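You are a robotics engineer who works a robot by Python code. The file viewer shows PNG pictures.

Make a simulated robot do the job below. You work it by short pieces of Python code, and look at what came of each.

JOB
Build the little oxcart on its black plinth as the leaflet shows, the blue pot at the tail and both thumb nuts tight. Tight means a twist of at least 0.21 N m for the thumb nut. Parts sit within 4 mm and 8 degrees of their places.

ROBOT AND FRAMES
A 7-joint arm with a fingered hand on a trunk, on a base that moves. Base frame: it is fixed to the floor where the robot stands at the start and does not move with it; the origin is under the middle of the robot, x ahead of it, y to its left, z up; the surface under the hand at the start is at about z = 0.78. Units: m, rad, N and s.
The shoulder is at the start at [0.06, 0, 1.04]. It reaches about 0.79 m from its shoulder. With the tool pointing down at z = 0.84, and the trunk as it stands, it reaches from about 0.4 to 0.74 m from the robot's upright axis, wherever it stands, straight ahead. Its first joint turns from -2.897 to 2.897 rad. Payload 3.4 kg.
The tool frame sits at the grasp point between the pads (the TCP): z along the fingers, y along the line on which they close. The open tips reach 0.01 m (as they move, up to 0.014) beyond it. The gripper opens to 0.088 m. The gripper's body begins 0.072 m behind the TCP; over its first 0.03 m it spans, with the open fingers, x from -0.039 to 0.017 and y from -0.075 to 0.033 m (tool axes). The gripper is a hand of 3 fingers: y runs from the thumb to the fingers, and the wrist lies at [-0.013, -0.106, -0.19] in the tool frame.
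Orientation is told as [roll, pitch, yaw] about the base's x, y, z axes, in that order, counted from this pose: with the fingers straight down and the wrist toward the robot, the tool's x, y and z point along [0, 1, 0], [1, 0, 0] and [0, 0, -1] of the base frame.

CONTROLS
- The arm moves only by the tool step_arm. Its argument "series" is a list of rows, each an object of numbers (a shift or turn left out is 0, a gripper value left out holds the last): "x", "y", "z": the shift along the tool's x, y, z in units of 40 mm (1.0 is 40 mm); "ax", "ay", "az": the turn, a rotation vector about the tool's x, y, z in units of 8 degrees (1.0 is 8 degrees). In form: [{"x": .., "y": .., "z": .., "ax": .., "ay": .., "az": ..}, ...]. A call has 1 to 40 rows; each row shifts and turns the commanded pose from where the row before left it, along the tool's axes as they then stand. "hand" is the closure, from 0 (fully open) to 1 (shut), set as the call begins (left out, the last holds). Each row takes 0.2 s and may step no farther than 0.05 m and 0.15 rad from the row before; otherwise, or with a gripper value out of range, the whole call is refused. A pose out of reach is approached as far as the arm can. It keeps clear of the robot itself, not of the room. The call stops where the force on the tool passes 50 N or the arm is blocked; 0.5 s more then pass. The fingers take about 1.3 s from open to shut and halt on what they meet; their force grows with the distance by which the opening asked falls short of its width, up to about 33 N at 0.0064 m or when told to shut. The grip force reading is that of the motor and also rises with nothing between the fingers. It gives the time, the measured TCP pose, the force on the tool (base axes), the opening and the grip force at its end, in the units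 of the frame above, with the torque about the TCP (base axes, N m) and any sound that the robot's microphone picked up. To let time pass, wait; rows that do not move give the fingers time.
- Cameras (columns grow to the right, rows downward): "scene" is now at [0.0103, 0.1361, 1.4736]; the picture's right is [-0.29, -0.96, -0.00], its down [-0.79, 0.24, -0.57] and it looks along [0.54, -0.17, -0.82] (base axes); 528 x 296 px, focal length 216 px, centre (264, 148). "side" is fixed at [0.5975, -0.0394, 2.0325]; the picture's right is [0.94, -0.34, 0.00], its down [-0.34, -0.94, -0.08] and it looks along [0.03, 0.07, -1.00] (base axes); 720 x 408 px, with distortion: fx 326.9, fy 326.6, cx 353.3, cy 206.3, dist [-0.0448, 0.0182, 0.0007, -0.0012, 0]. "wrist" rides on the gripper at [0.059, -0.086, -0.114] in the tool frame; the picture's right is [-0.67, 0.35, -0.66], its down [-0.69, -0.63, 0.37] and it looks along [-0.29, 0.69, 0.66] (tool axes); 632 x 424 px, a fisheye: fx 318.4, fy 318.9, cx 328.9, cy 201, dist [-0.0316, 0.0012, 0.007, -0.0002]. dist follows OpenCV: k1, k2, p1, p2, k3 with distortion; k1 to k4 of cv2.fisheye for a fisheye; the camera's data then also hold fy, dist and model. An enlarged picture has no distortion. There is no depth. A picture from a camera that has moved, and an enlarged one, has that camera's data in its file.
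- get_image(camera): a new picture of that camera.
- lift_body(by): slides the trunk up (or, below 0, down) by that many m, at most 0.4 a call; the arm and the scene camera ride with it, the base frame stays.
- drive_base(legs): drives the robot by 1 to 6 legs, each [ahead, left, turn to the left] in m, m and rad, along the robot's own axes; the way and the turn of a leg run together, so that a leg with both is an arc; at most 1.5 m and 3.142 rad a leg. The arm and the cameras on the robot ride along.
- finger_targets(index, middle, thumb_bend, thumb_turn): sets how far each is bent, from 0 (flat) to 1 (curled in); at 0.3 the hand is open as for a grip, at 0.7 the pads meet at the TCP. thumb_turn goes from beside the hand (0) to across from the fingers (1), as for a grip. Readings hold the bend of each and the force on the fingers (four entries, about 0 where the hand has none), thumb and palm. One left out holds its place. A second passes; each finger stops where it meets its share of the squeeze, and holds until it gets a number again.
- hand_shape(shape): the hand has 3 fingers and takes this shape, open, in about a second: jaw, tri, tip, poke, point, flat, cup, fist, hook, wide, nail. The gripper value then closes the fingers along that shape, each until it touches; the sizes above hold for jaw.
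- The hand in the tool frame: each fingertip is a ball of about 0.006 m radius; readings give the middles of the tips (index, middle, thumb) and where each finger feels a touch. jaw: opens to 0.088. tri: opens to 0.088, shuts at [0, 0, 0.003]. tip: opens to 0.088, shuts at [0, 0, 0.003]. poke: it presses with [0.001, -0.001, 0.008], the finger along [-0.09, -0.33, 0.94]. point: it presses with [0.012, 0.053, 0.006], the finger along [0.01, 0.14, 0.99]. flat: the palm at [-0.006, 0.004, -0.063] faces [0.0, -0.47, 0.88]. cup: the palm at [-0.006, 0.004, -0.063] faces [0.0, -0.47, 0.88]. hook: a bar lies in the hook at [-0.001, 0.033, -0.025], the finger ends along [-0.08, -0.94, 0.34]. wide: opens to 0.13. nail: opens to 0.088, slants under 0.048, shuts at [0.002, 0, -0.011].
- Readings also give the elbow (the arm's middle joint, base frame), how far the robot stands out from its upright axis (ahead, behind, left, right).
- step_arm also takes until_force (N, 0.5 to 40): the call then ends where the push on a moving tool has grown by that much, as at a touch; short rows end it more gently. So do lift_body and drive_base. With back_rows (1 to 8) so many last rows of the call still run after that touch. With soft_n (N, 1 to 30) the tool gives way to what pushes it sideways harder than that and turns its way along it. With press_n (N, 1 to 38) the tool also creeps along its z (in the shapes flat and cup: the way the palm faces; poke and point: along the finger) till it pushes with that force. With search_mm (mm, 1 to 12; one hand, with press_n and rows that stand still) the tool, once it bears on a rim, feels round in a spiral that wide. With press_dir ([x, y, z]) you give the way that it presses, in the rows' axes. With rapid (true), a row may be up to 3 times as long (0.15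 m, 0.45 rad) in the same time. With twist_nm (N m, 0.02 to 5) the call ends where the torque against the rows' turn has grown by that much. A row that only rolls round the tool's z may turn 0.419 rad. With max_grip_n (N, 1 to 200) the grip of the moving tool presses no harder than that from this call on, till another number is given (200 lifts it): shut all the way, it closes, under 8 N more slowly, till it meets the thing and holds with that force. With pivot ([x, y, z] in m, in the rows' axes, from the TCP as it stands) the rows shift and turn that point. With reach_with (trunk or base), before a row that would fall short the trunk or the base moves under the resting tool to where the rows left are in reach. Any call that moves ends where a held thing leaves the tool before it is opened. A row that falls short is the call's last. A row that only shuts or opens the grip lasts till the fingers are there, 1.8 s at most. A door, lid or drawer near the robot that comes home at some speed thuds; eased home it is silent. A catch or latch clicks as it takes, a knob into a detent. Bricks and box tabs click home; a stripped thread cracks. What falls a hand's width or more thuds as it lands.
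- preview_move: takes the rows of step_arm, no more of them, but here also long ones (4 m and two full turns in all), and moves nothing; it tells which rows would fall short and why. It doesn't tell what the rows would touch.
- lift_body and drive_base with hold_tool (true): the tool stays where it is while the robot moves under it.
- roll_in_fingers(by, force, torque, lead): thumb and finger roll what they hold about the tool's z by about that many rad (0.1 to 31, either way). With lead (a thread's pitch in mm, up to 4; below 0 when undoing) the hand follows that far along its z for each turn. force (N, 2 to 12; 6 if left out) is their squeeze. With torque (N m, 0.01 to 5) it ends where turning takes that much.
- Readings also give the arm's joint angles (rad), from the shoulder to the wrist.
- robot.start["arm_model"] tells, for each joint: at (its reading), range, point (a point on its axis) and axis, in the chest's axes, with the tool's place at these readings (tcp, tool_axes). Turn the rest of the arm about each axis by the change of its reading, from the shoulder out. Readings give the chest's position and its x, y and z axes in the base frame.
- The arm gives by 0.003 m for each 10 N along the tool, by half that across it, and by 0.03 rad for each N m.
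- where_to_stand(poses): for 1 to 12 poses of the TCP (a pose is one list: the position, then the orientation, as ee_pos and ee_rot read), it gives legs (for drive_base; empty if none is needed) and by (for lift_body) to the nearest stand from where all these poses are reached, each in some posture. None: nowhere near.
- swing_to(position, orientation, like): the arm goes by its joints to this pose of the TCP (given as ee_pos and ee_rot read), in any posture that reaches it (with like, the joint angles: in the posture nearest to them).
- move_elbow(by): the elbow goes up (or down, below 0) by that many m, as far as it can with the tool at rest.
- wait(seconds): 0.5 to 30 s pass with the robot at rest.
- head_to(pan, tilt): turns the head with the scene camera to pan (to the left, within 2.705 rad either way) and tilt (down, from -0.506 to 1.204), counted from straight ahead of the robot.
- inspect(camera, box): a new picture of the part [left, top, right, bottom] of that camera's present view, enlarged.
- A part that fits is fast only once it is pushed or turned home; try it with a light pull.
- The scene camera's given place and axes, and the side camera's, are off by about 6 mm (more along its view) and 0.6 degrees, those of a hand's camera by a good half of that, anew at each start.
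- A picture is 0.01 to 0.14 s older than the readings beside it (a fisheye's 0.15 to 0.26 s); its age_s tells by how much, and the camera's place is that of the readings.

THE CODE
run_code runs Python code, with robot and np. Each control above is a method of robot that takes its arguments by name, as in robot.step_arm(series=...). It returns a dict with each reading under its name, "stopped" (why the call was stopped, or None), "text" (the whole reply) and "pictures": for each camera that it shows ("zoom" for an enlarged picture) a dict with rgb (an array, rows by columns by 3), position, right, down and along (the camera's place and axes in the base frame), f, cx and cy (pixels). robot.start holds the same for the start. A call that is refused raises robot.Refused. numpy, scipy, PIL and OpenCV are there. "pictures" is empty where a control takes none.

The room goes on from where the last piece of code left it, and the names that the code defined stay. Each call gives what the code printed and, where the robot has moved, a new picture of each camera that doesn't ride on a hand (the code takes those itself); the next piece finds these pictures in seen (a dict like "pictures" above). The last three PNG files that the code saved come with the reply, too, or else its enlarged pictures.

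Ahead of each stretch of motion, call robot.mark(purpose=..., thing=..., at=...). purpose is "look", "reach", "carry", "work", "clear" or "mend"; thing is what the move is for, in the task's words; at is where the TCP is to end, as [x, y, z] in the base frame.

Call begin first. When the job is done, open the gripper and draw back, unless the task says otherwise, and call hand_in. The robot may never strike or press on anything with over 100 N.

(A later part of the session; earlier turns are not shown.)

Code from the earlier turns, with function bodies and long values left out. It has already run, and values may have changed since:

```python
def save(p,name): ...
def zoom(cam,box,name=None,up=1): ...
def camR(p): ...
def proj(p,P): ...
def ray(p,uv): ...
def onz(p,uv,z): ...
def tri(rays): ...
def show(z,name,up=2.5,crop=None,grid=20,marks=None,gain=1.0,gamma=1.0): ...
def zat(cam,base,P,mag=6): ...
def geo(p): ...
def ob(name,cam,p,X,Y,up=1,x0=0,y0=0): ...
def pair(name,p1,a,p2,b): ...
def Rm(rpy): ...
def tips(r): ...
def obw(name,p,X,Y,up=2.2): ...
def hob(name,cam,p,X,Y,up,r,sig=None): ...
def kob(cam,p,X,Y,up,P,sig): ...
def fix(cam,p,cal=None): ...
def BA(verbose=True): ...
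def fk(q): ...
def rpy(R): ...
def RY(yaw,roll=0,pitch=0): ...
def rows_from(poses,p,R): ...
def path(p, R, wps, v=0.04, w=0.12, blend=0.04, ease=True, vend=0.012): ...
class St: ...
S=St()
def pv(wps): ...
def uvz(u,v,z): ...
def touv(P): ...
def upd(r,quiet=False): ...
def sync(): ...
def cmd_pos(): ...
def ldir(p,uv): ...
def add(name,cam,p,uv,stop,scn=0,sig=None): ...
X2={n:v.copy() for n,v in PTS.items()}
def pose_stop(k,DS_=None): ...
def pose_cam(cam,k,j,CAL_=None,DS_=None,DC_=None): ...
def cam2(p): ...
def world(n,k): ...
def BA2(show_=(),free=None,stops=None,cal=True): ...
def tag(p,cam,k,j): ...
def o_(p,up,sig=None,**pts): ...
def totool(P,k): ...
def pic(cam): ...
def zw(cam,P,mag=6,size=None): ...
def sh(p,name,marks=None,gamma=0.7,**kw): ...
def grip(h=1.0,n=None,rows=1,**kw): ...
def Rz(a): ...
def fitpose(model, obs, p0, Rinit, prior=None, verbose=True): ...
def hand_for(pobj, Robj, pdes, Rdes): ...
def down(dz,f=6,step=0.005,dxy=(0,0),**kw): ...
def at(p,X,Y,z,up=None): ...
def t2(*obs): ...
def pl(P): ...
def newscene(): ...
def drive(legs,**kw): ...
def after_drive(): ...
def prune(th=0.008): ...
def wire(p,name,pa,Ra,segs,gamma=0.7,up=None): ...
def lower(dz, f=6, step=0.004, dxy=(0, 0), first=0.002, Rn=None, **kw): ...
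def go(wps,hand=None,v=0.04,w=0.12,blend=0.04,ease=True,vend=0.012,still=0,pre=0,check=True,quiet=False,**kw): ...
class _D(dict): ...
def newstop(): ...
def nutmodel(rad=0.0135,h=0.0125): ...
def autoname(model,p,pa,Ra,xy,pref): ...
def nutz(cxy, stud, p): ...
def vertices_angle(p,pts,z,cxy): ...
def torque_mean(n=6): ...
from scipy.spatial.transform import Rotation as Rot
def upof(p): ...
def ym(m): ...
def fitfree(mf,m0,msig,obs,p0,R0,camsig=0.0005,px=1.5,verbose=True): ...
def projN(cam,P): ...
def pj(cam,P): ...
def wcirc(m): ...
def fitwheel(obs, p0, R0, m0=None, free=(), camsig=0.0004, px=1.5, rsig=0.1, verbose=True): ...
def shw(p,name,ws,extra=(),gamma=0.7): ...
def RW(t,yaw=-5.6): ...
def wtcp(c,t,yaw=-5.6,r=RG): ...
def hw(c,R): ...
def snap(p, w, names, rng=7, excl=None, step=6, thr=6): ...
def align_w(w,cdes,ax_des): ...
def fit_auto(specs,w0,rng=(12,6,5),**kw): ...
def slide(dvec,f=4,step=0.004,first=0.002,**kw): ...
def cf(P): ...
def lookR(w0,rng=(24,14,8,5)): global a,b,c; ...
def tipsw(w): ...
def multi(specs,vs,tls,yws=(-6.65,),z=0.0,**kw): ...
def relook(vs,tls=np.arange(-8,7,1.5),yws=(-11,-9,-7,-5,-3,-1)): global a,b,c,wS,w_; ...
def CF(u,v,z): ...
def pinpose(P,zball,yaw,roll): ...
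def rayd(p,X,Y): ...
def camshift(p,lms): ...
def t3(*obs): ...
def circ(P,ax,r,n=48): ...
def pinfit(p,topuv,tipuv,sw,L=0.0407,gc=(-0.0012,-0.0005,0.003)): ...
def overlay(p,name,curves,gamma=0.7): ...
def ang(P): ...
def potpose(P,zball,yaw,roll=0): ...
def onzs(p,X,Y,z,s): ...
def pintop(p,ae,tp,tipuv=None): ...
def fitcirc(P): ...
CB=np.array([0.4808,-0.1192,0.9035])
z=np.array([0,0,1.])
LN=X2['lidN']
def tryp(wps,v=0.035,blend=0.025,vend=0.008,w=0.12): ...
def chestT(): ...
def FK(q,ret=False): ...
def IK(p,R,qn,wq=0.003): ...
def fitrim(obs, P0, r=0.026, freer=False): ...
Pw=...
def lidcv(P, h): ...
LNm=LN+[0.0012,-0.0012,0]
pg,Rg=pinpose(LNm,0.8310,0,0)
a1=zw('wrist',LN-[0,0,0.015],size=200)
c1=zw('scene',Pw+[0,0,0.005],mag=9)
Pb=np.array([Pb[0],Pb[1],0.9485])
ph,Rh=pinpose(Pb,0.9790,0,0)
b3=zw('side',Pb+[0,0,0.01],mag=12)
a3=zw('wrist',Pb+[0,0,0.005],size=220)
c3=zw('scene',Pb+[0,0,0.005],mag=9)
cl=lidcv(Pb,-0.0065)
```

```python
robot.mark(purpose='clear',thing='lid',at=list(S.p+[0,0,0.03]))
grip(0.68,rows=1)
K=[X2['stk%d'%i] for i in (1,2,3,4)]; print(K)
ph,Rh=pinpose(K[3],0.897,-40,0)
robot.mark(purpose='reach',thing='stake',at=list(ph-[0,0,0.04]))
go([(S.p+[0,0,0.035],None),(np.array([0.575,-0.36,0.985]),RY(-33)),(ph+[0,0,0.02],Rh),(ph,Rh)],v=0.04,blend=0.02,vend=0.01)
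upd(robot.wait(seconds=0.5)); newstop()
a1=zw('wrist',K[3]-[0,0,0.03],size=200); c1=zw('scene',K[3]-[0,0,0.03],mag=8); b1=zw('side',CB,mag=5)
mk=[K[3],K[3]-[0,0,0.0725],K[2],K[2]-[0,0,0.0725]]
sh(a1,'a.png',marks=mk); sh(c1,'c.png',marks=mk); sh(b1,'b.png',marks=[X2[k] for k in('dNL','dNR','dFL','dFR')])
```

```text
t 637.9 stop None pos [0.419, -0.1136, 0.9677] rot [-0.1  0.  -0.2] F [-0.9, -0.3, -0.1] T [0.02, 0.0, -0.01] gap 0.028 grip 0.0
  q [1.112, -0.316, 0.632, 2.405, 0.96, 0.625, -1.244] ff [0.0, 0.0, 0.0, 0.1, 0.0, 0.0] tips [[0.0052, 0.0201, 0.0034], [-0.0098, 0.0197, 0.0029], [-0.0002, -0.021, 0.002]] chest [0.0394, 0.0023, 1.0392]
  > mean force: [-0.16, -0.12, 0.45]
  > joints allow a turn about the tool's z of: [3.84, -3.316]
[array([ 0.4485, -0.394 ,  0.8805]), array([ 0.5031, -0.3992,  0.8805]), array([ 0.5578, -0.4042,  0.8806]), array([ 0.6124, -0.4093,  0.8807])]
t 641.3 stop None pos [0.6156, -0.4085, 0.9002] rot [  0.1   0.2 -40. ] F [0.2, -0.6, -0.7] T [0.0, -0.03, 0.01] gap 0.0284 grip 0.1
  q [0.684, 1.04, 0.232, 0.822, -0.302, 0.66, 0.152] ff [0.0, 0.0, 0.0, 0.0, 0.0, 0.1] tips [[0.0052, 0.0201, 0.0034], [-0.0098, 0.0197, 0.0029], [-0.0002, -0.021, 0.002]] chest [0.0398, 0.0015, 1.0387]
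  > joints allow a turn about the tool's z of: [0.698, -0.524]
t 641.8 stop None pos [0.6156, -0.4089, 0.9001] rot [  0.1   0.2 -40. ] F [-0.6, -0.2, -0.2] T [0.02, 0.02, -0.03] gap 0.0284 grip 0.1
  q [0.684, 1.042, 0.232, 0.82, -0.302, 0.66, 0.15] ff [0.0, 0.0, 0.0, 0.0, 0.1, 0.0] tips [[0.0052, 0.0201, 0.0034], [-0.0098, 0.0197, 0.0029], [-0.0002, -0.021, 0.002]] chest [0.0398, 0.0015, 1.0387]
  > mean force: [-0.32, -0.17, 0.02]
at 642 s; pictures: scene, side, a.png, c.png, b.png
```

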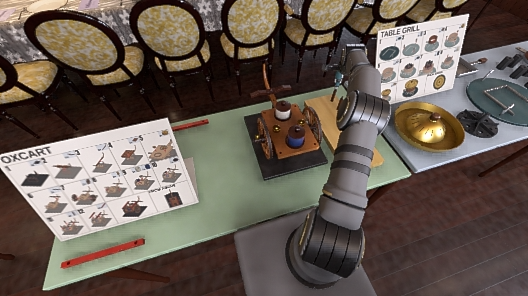

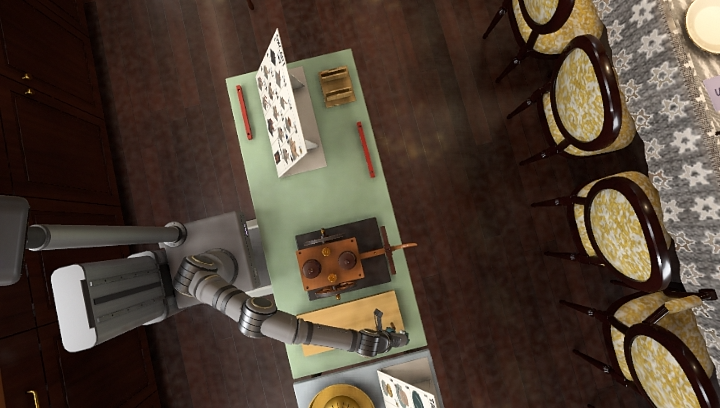

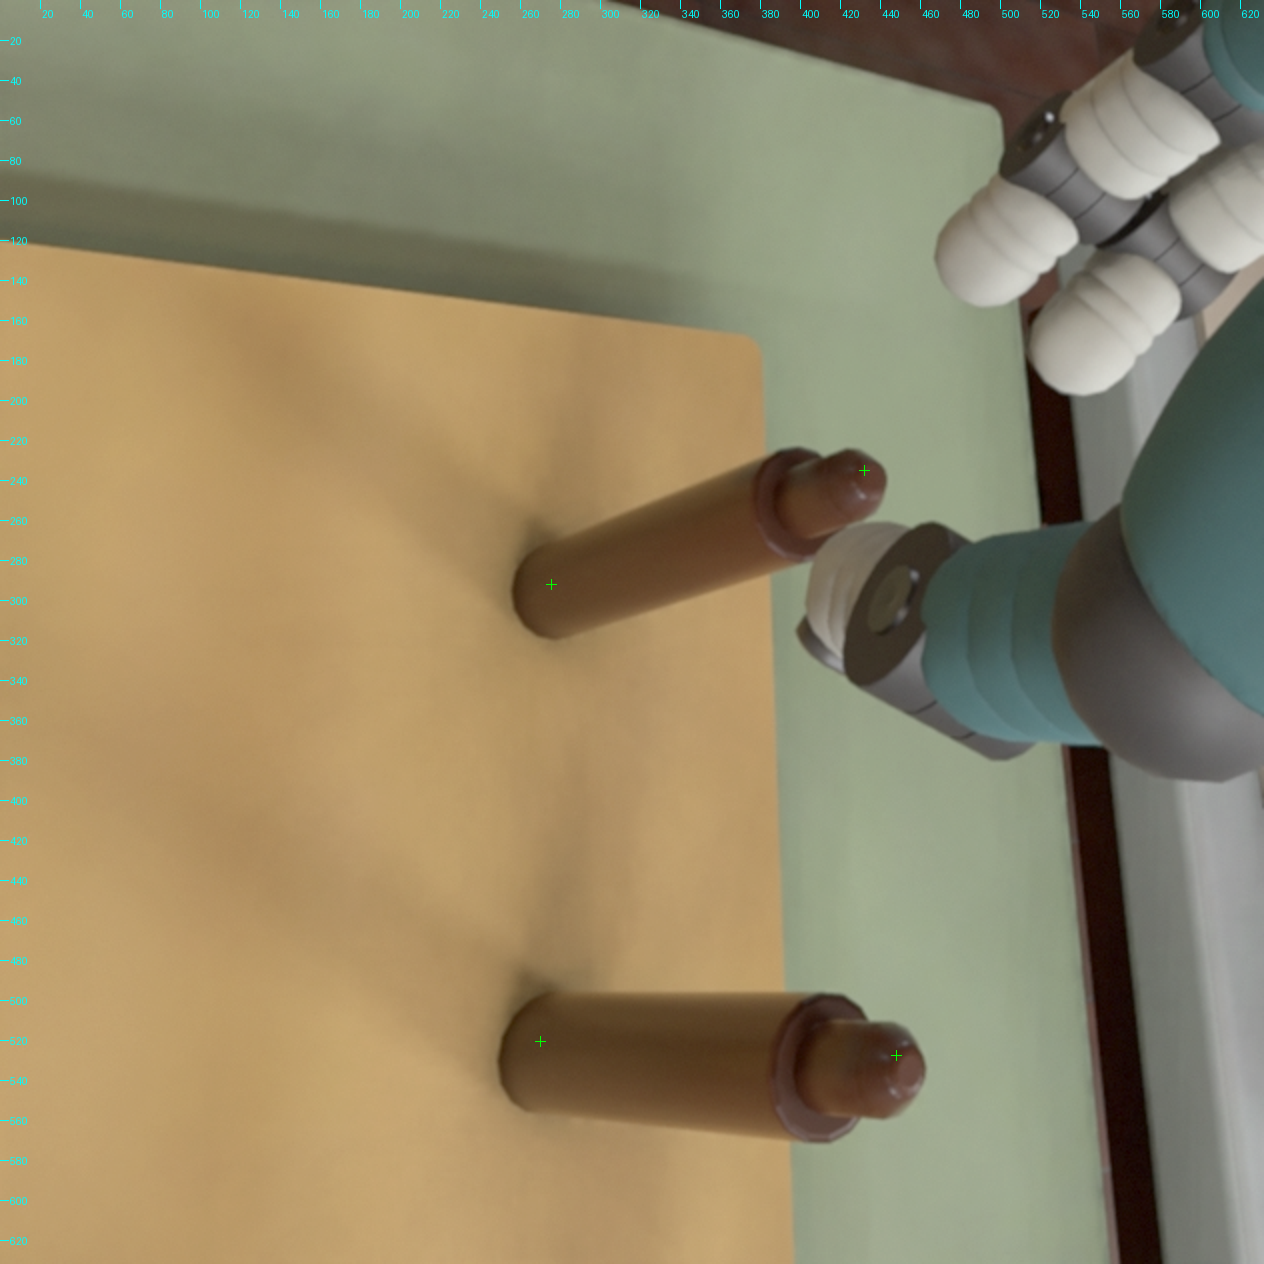

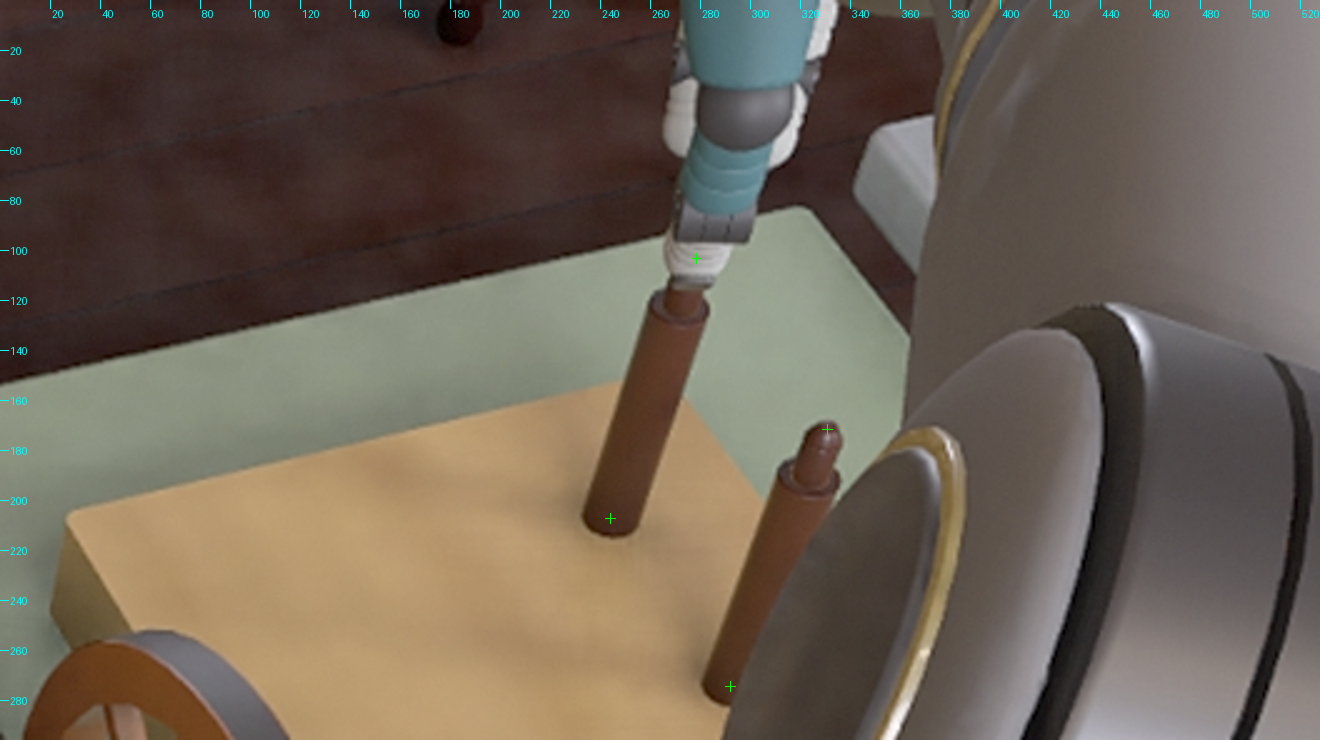

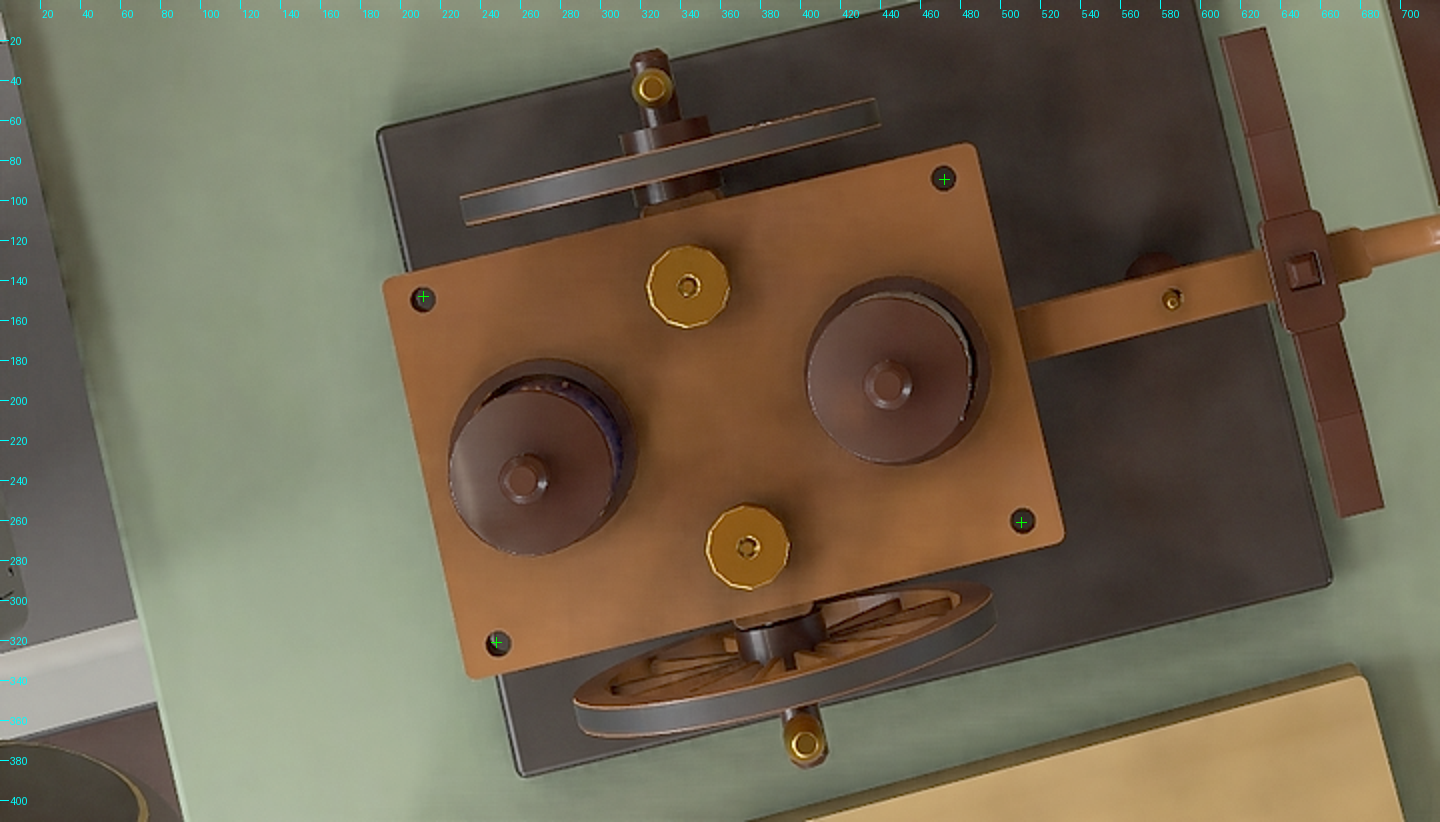

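```python
Km=at(a1,868,483,0.8803); print(Km-K[3], at(a1,549,591,0.808)-K[3]); 
for zz in (0.865,0.866,0.867,0.868,0.869): print(zz,(at(a1,794,503,zz)-Km)[:2]*1e3)
pg,Rg=pinpose(Km,0.853,-40,0)
go([(np.r_[pg[:2],S.p[2]-0.008],Rg),(pg,Rg)],v=0.018,blend=0.004,vend=0.007)
grip(1.0,n=9,rows=3)
assert S.r['finger forces'][4]>3
robot.mark(purpose='carry',thing='stake',at=list(X2['dFL']+[0,0,0.048]))
go([(S.p+[0,0,0.035],None)],v=0.008,vend=0.006)
upd(robot.wait(seconds=0.5)); newstop()
a2=zw('wrist',Km+[0,0,-0.01],size=220); c2=zw('scene',Km+[0,0,-0.02],mag=8)
mk=[Km+[0,0,0.035],Km-[0,0,0.0375],Km-[0,0,0.0725]]
sh(a2,'a.png',marks=mk); sh(c2,'c.png',marks=mk)
```

```text
[-0.0012 -0.0006 -0.0004] [-0.0008  0.0004 -0.0727]
0.865 [ 0.894  -0.8971]
0.866 [ 0.7252 -0.1921]
0.867 [0.5565 0.5128]
0.868 [0.3878 1.2177]
0.869 [0.219  1.9227]
t 643.1 stop None pos [0.6128, -0.409, 0.8552] rot [  0.1   0.2 -40. ] F [0.1, -0.1, -0.2] T [0.01, 0.02, -0.04] gap 0.0284 grip 0.1
  q [0.682, 1.101, 0.209, 0.857, -0.307, 0.562, 0.164] ff [0.0, 0.1, 0.0, 0.0, 0.1, 0.0] tips [[0.0052, 0.0201, 0.0034], [-0.0098, 0.0197, 0.0029], [-0.0002, -0.021, 0.002]] chest [0.0398, 0.0015, 1.0387]
  > joints allow a turn about the tool's z of: [0.698, -0.524]
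t 645.6 stop None pos [0.6124, -0.409, 0.8554] rot [  0.1   0.2 -40. ] F [0.4, -1.0, -0.6] T [-0.02, -0.02, -0.03] gap 0.0046 grip 8.0
  q [0.684, 1.098, 0.211, 0.864, -0.305, 0.559, 0.162] ff [6.1, 1.7, 0.0, 0.1, 6.6, 0.0] tips [[0.0057, 0.0062, 0.0035], [-0.0089, 0.005, 0.0036], [-0.0014, -0.0116, 0.001]] chest [0.0399, 0.0015, 1.0387]
  > mean force: [0.02, -0.02, 0.0]
  > touch: [[0.0048, 0.0035, 0.0045], [-0.0055, 0.0033, 0.0033], [-0.0006, -0.0078, 0.0026]]
  > joints allow a turn about the tool's z of: [0.698, -0.524]
t 647.0 stop None pos [0.6125, -0.4087, 0.8901] rot [  0.1   0.2 -40. ] F [-0.4, 0.3, 0.2] T [0.0, 0.04, 0.0] gap 0.0049 grip 9.1
  q [0.686, 1.038, 0.22, 0.855, -0.293, 0.627, 0.15] ff [7.7, 2.8, 0.0, 0.0, 8.2, 0.1] tips [[0.0049, 0.0061, 0.0046], [-0.0089, 0.005, 0.0036], [-0.0001, -0.0117, 0.0015]] chest [0.0397, 0.0015, 1.0387]
  > touch: [[0.0027, 0.0038, 0.003], [-0.0057, 0.0033, 0.0033], [0.0001, -0.0071, 0.0023]]
  > joints allow a turn about the tool's z of: [0.698, -0.524]
t 647.5 stop None pos [0.6126, -0.4088, 0.8903] rot [  0.1   0.2 -40. ] F [0.1, 0.5, 0.3] T [-0.05, -0.03, 0.02] gap 0.0049 grip 9.0
  q [0.686, 1.038, 0.22, 0.855, -0.293, 0.628, 0.15] ff [7.7, 2.9, 0.1, 0.1, 8.2, 0.1] tips [[0.0049, 0.0061, 0.0046], [-0.0089, 0.005, 0.0036], [-0.0001, -0.0117, 0.0015]] chest [0.0398, 0.0015, 1.0387]
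  > mean force: [-0.17, -0.08, -0.25]
  > touch: [[0.0031, 0.0041, 0.0026], [-0.0058, 0.0028, 0.0024], [0.0, -0.0067, 0.0027]]
at 648 s; pictures: scene, side, a.png, c.png
```

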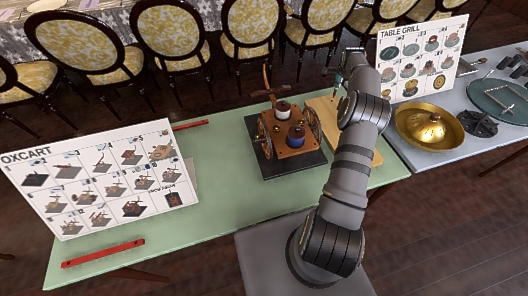

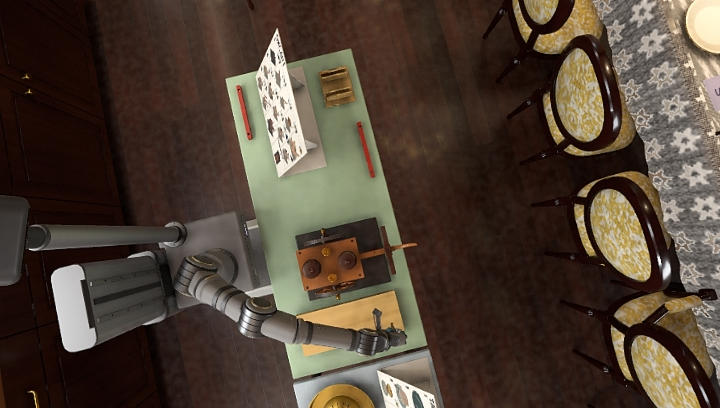

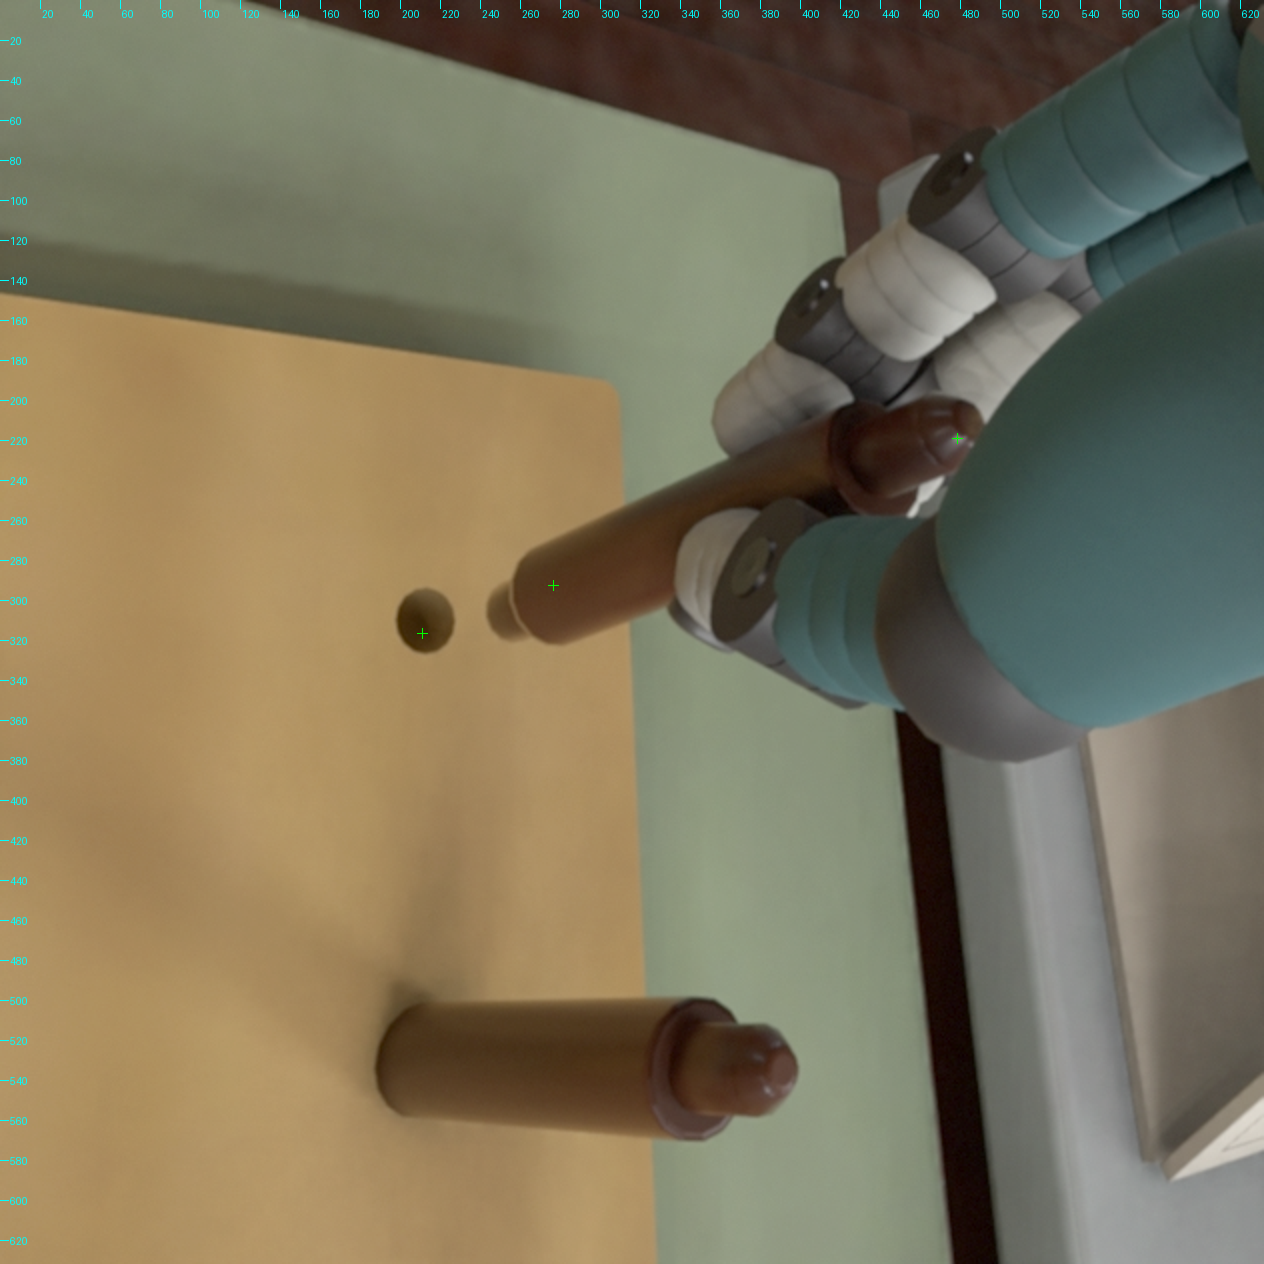

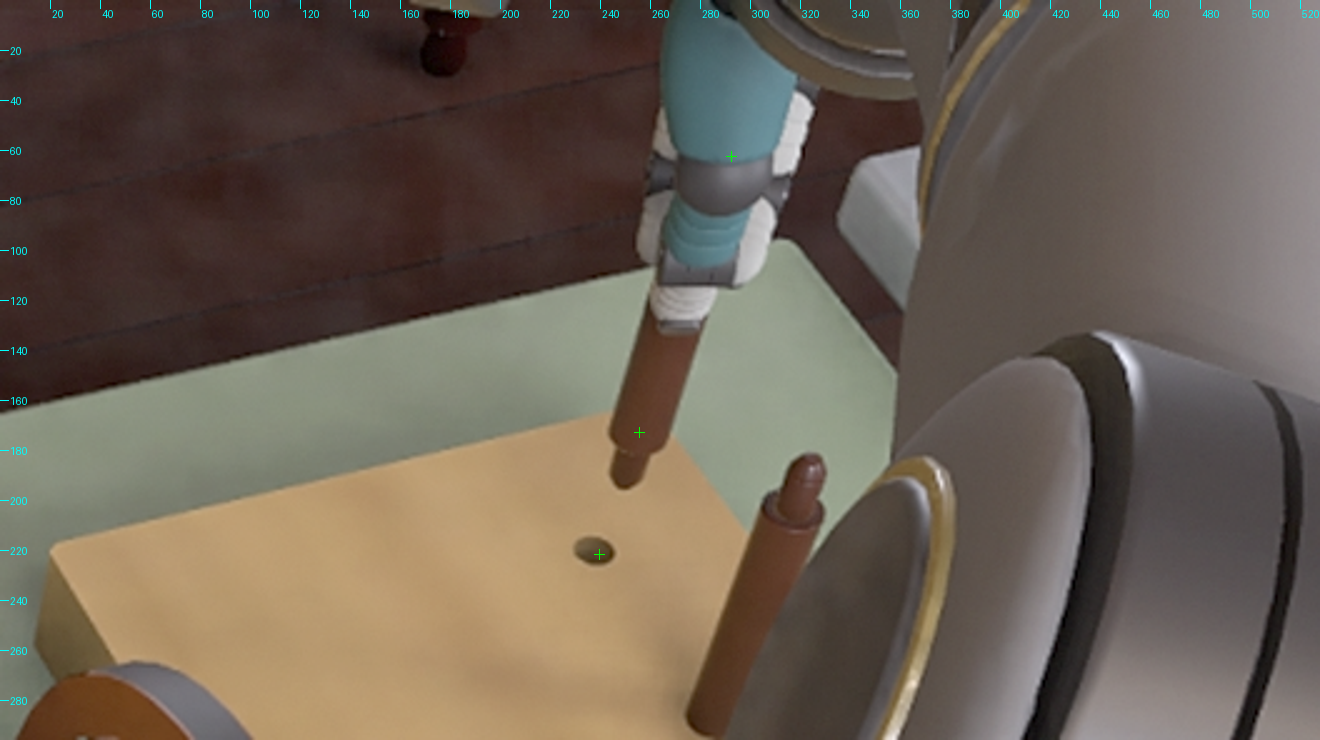

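```python
H=X2['dFL'].copy(); H[2]=0.9035
ph,Rh=pinpose(H,0.9690,-30,0)
go([(S.p+[0,0.005,0.05],None),(np.array([0.615,-0.30,1.01]),RY(-37)),(np.array([0.61,-0.13,1.015]),RY(-32)),(ph+[0.002,-0.002,0.025],Rh),(ph,Rh)],v=0.035,blend=0.02,vend=0.007)
def stakelook(H,h=0.0055):
    global a3,c3,b3
    upd(robot.wait(seconds=0.5)); newstop()
    a3=zw('wrist',H+[0,0,0.04],size=170); c3=zw('scene',H+[0,0,0.025],mag=11)
    cs=[circ(H,z,0.00425,24),circ(H+[0,0,h+0.015],z,0.0065,24),circ(H+[0,0,h+0.004],z,0.0037,16),circ(H+[0,0,h+0.074],z,0.0065,24)]
    overlay(a3,'a.png',cs); overlay(c3,'c.png',cs)
stakelook(H)
```

```text
t 651.2 stop None pos [0.5809, -0.0686, 0.9714] rot [  0.2   0.  -30. ] F [0.0, -0.4, -0.2] T [0.01, 0.02, 0.0] gap 0.0049 grip 9.0
  q [0.138, 0.253, 0.194, 1.833, -0.634, 0.555, 0.923] ff [7.6, 2.9, 0.0, 0.0, 8.0, 0.0] tips [[0.0049, 0.0061, 0.0046], [-0.0089, 0.005, 0.0036], [-0.0001, -0.0117, 0.0015]] chest [0.0394, 0.0008, 1.0395]
  > touch: [[0.0031, 0.0038, 0.0022], [-0.0063, 0.0027, 0.003], [-0.0002, -0.0069, 0.0021]]
  > joints allow a turn about the tool's z of: [1.92, -2.443]
t 651.7 stop None pos [0.5809, -0.0686, 0.9714] rot [  0.2   0.  -30. ] F [-0.2, 0.6, -0.7] T [0.0, 0.02, 0.01] gap 0.0049 grip 9.0
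  q [0.138, 0.253, 0.194, 1.833, -0.632, 0.555, 0.923] ff [7.6, 2.8, 0.1, 0.1, 8.2, 0.1] tips [[0.0049, 0.0061, 0.0046], [-0.0089, 0.005, 0.0036], [-0.0001, -0.0117, 0.0015]] chest [0.0393, 0.0008, 1.0395]
  > mean force: [-0.47, 0.12, 0.51]
  > touch: [[0.0021, 0.0042, 0.0033], [-0.0061, 0.0026, 0.0032], [0.0005, -0.0066, 0.0016]]
at 652 s; pictures: scene, side, a.png, c.png
```

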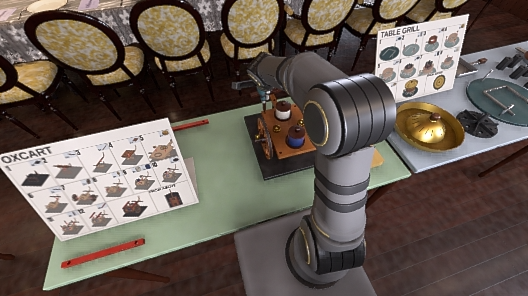

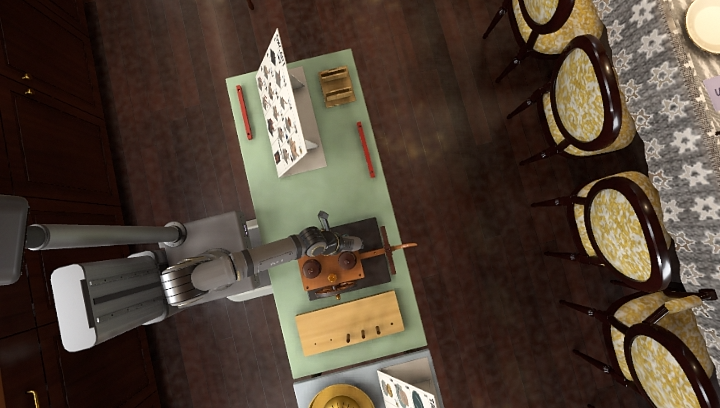

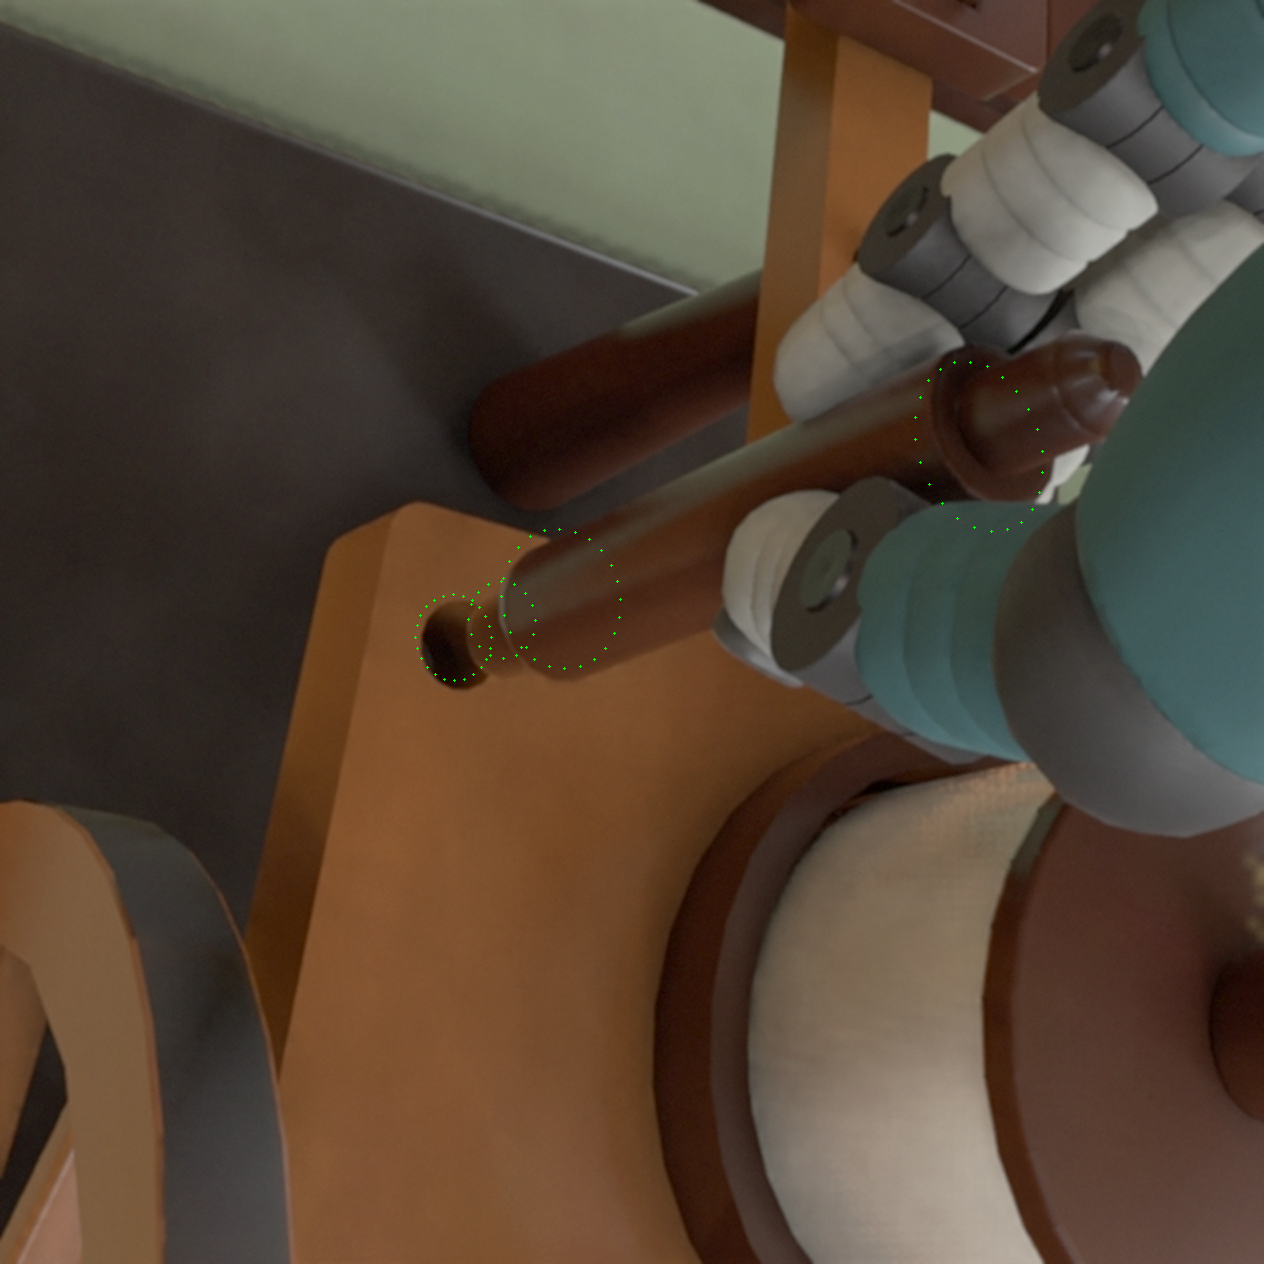

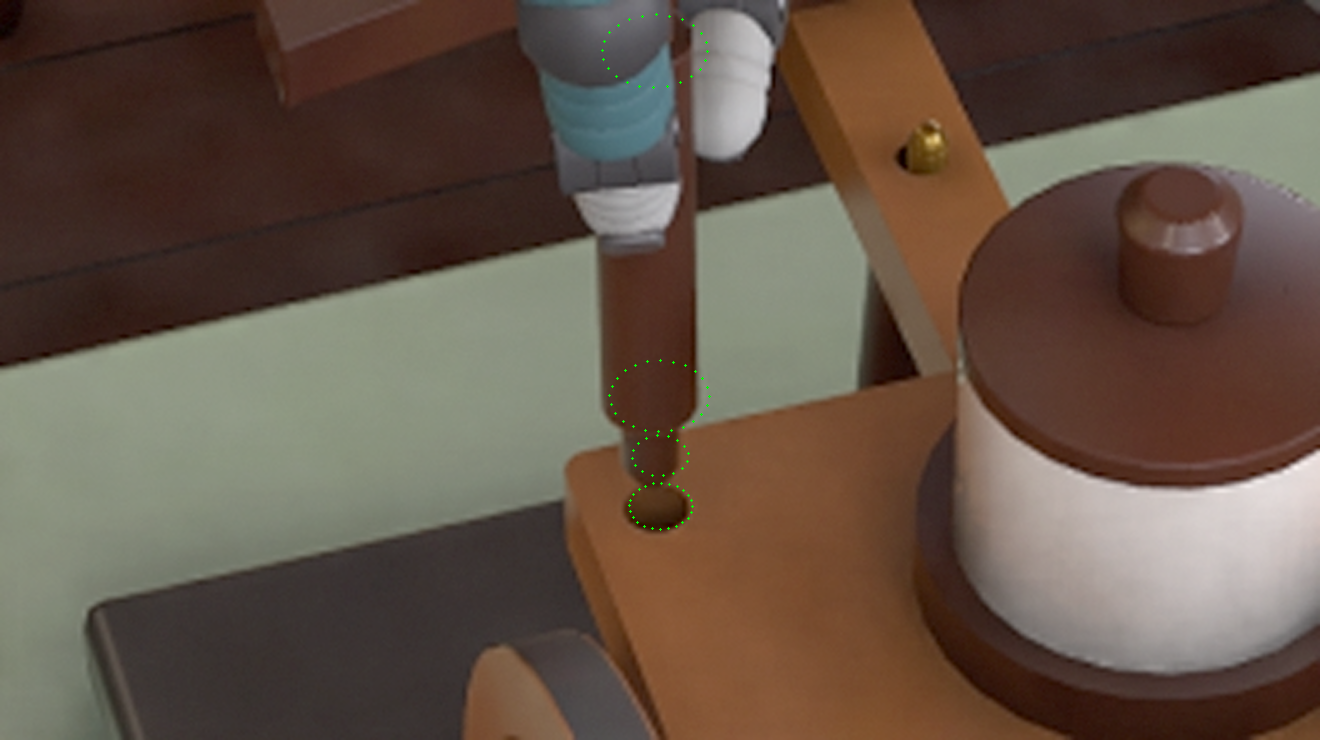

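```python
def stakefit(H,wh,wl,wu,ch=None,cl_=None,h=0.0205,zs=0.3):
    s=camshift(a3,[(H,*wh)]); rays=[(rayd(a3,*wl)[0]+s,rayd(a3,*wl)[1])]
    if ch is not None:
        s2=camshift(c3,[(H,*ch)]); rays.append((rayd(c3,*cl_)[0]+s2,rayd(c3,*cl_)[1]))
    A=np.diag([0,0,zs**2]); bb=np.array([0,0,zs**2*(H[2]+h)])
    for o,dv in rays: Pm=np.eye(3)-np.outer(dv,dv); A=A+Pm; bb=bb+Pm@o
    L=np.linalg.solve(A,bb); U_=onzs(a3,*wu,L[2]+0.059,s); ax=(L-U_)/np.linalg.norm(L-U_); T=L+ax*0.012
    print('shift',(s*1e3).round(1),'low',((L-H)*1e3).round(1),'up',((U_-H)*1e3).round(1),'tip',((T-H)*1e3).round(1),'lean',np.degrees(ax[:2]).round(1))
    return L,ax,T
L,ax,T=stakefit(H,(459,645),(562,610),(990,424),(658,508),(651,397))
```

```text
shift [ 0.7  0.6 -0.1] low [-0.5  1.  21.3] up [ 2.2  0.3 80.3] tip [-1.1  1.1  9.3] lean [-2.6  0.6]
at 652 s; pictures: none, as the robot has not moved
```

```python
def stakein(H,L,ax,T,f=3.0,over=0.002):
    rv=np.cross(ax,[0,0,-1.]); p0=S.p.copy(); R0=S.R.copy(); dep=L[2]-H[2]+over
    dxy=np.r_[(H-T)[:2],0]; ps=[]
    dzs=[0.001,0.0025]+list(np.linspace(0.0025,dep,int(np.ceil((dep-0.0025)/0.0035))+1)[1:])
    for i,dz in enumerate(dzs):
        k=min(1,(i+1)/2); D=Rot.from_rotvec(rv*k).as_matrix()
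        ps.append((T+dxy*k-[0,0,dz]+D@(p0-T),D@R0))
    r=upd(robot.step_arm(series=rows_from(ps,S.p,S.R),until_force=f)); after_drive()
    print('went down',round((p0[2]-S.p[2])*1e3,1),'expected',round((dep-over)*1e3,1))
    return r
stakein(H,L,ax,T)
stakelook(H,h=-0.015)
```

```text
t 653.4 stop stopped in row 6: the force on the tool changed by as much as was asked; the commanded pose now lies on the row's line, as far along as the tool got pos [0.578, -0.0689, 0.964] rot [  1.   -2.6 -30.1] F [1.0, -0.3, 0.1] T [0.01, 0.04, 0.0] gap 0.005 grip 7.4
  q [0.103, 0.234, 0.154, 1.904, -0.733, 0.473, 1.04] ff [6.1, 3.3, 0.1, 0.0, 6.6, 0.0] tips [[0.0061, 0.0058, 0.0045], [-0.0084, 0.0058, 0.0035], [-0.0014, -0.0112, 0.0025]] chest [0.0393, 0.0008, 1.0394]
  > touch: [[0.0034, 0.0022, 0.0039], [-0.0053, 0.0033, 0.0027], [-0.0001, -0.0065, 0.0026]]
  > joints allow a turn about the tool's z of: [2.094, -0.175]
  > stopped in row 6: the force on the tool changed by as much as was asked; the commanded pose now lies on the row's line, as far along as the tool got
cmd [ 0.5795 -0.0704  0.9642] [ -9.7938   0.3764 -14.2566]
went down 7.3 expected 21.3
t 653.9 stop None pos [0.5784, -0.0687, 0.964] rot [  1.   -2.5 -30.1] F [0.2, -0.2, 0.6] T [0.02, 0.01, 0.02] gap 0.0053 grip 6.4
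  q [0.103, 0.234, 0.154, 1.902, -0.733, 0.475, 1.04] ff [6.8, 3.8, 0.0, 0.0, 5.9, 0.0] tips [[0.0046, 0.0075, 0.0038], [-0.009, 0.0049, 0.0037], [0.0003, -0.0122, 0.0024]] chest [0.0393, 0.0008, 1.0394]
  > mean force: [0.17, -0.2, 0.0]
  > touch: [[0.0025, 0.0037, 0.0039], [-0.0047, 0.0025, 0.0036], [0.0003, -0.0071, 0.0023]]
at 654 s; pictures: scene, side, a.png, c.png
```

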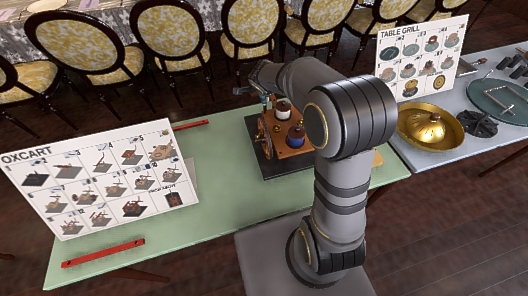

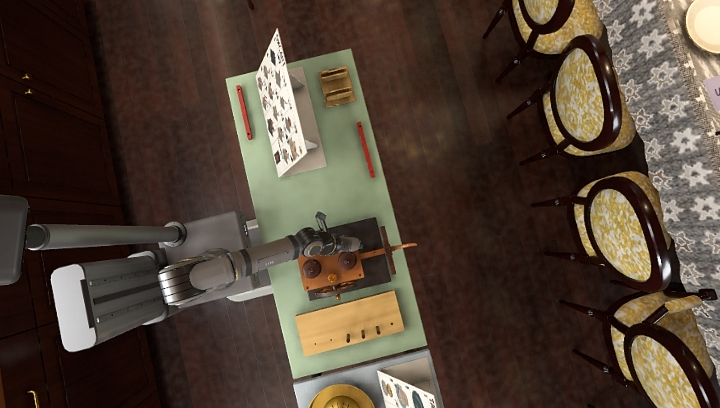

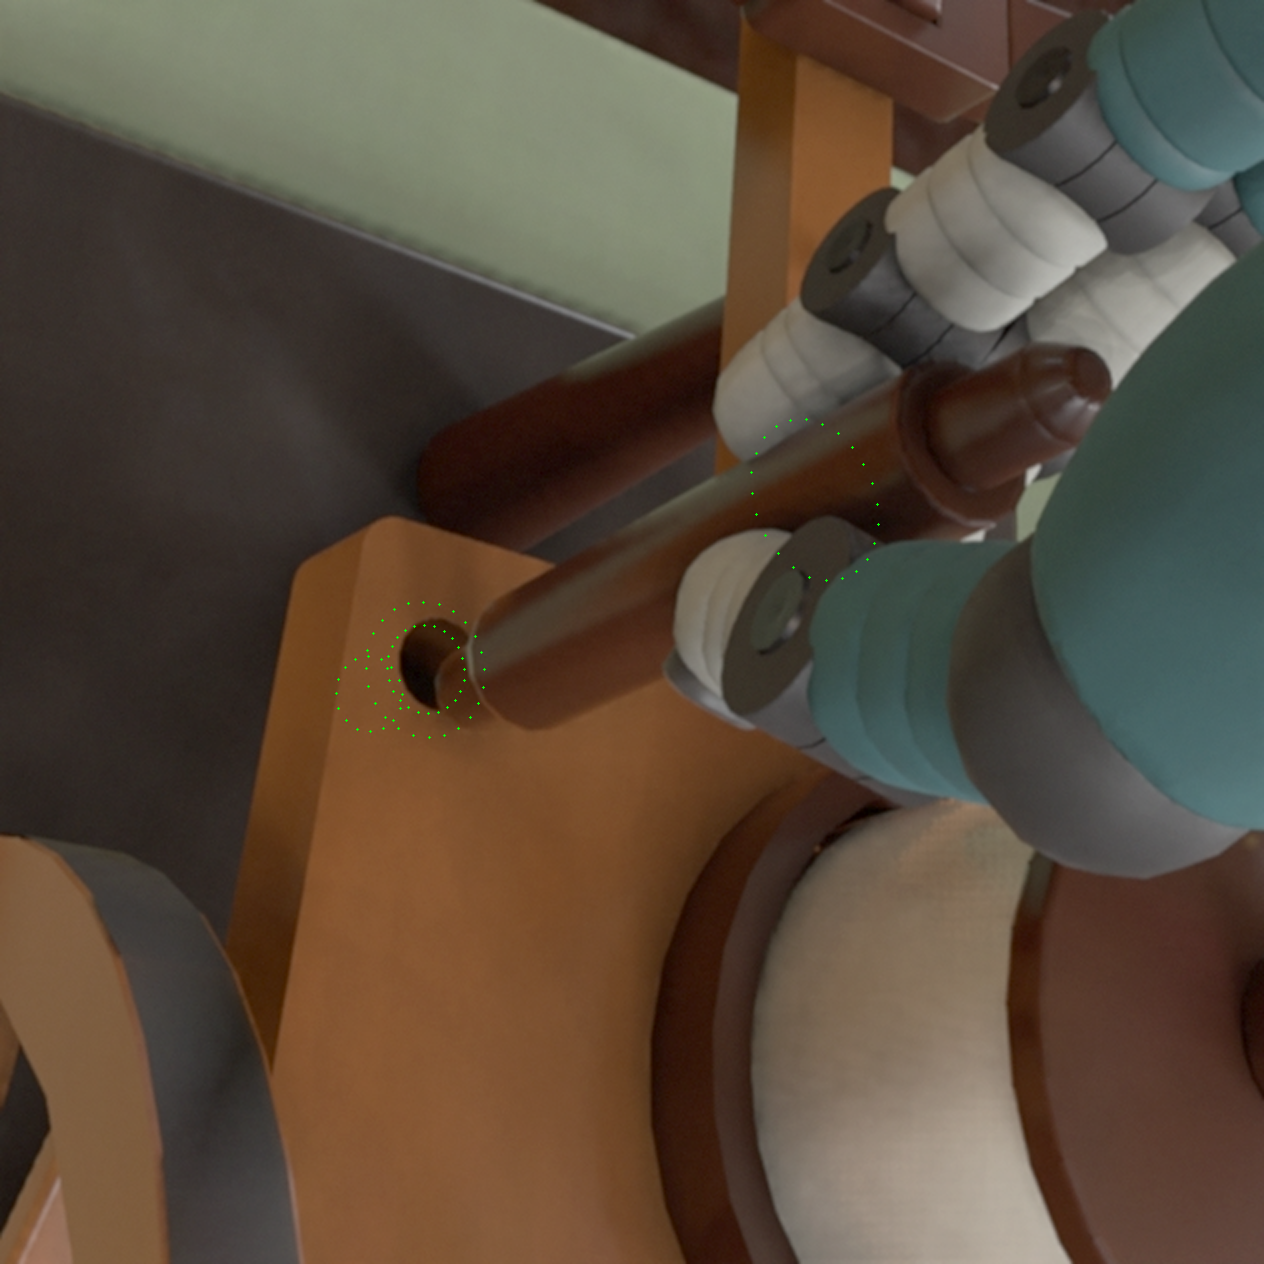

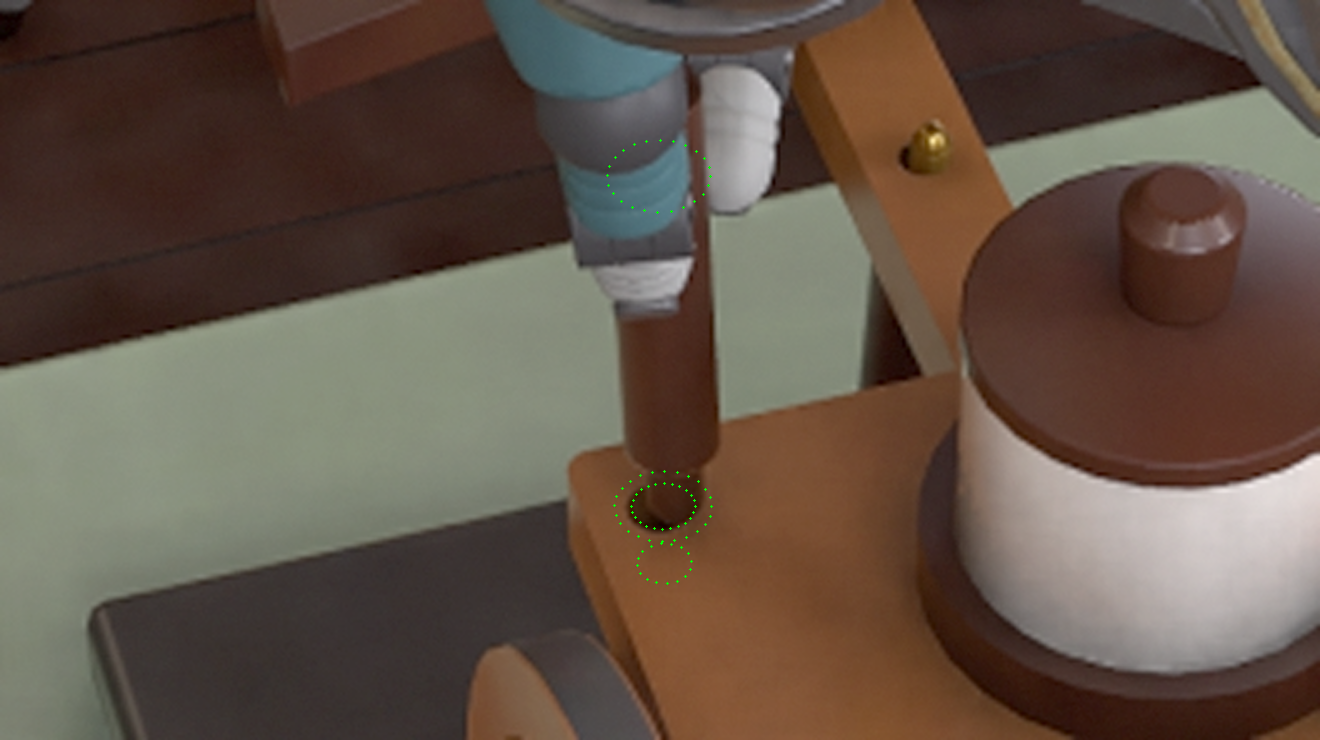

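```python
L,ax,T=stakefit(H,(437,664),(530,660),(962,445),(661,508),(672,435),h=0.014)
s=camshift(a3,[(H,437,664)]); s2=camshift(c3,[(H,661,508)])
print((t3((a3,470,690,s),(c3,675,495,s2))[0]-H)*1e3)
```

```text
shift [-0.4  0.8 -0.6] low [-2.8 -0.6 15.6] up [-0.9  0.2 74.6] tip [-3.2 -0.8  3.6] lean [-1.9 -0.9]
[-3.6312 -0.4951  5.6201]
at 654 s; pictures: none, as the robot has not moved
```

```python
robot.mark(purpose='mend',thing='stake',at=list(H+[0,0,0.048]))
go([(S.p+[0.0003,0,0.0015],None),(S.p+[0.0033,0.0007,0.0015],None)],v=0.002,vend=0.001,blend=0.0005)
stakelook(H,h=0.002)
```

```text
t 655.1 stop None pos [0.5834, -0.0694, 0.9646] rot [  0.9  -2.5 -30.1] F [-0.4, -1.0, 0.9] T [-0.02, -0.01, -0.01] gap 0.0046 grip 6.2
  q [0.101, 0.244, 0.155, 1.883, -0.728, 0.483, 1.033] ff [6.6, 3.6, 0.1, 0.1, 5.7, 0.0] tips [[0.0046, 0.0075, 0.0038], [-0.009, 0.0049, 0.0037], [0.0015, -0.0124, 0.0023]] chest [0.0393, 0.0008, 1.0395]
  > touch: [[0.0028, 0.0042, 0.0035], [-0.0055, 0.0024, 0.0026], [0.0009, -0.0076, 0.0033]]
  > joints allow a turn about the tool's z of: [1.92, -0.175]
t 655.6 stop None pos [0.5835, -0.0695, 0.9647] rot [  1.   -2.4 -30. ] F [0.2, -0.5, -0.2] T [-0.02, 0.04, -0.01] gap 0.0057 grip 6.0
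  q [0.101, 0.244, 0.155, 1.883, -0.728, 0.483, 1.035] ff [6.3, 3.8, 0.1, 0.0, 5.7, 0.0] tips [[0.0055, 0.0061, 0.004], [-0.009, 0.0049, 0.0037], [0.0005, -0.0126, 0.0021]] chest [0.0393, 0.0008, 1.0395]
  > mean force: [-0.17, 0.26, 0.08]
  > touch: [[0.0031, 0.0041, 0.0033], [-0.006, 0.0034, 0.0033], [-0.0001, -0.0071, 0.0025]]
at 656 s; pictures: scene, side, a.png, c.png
```

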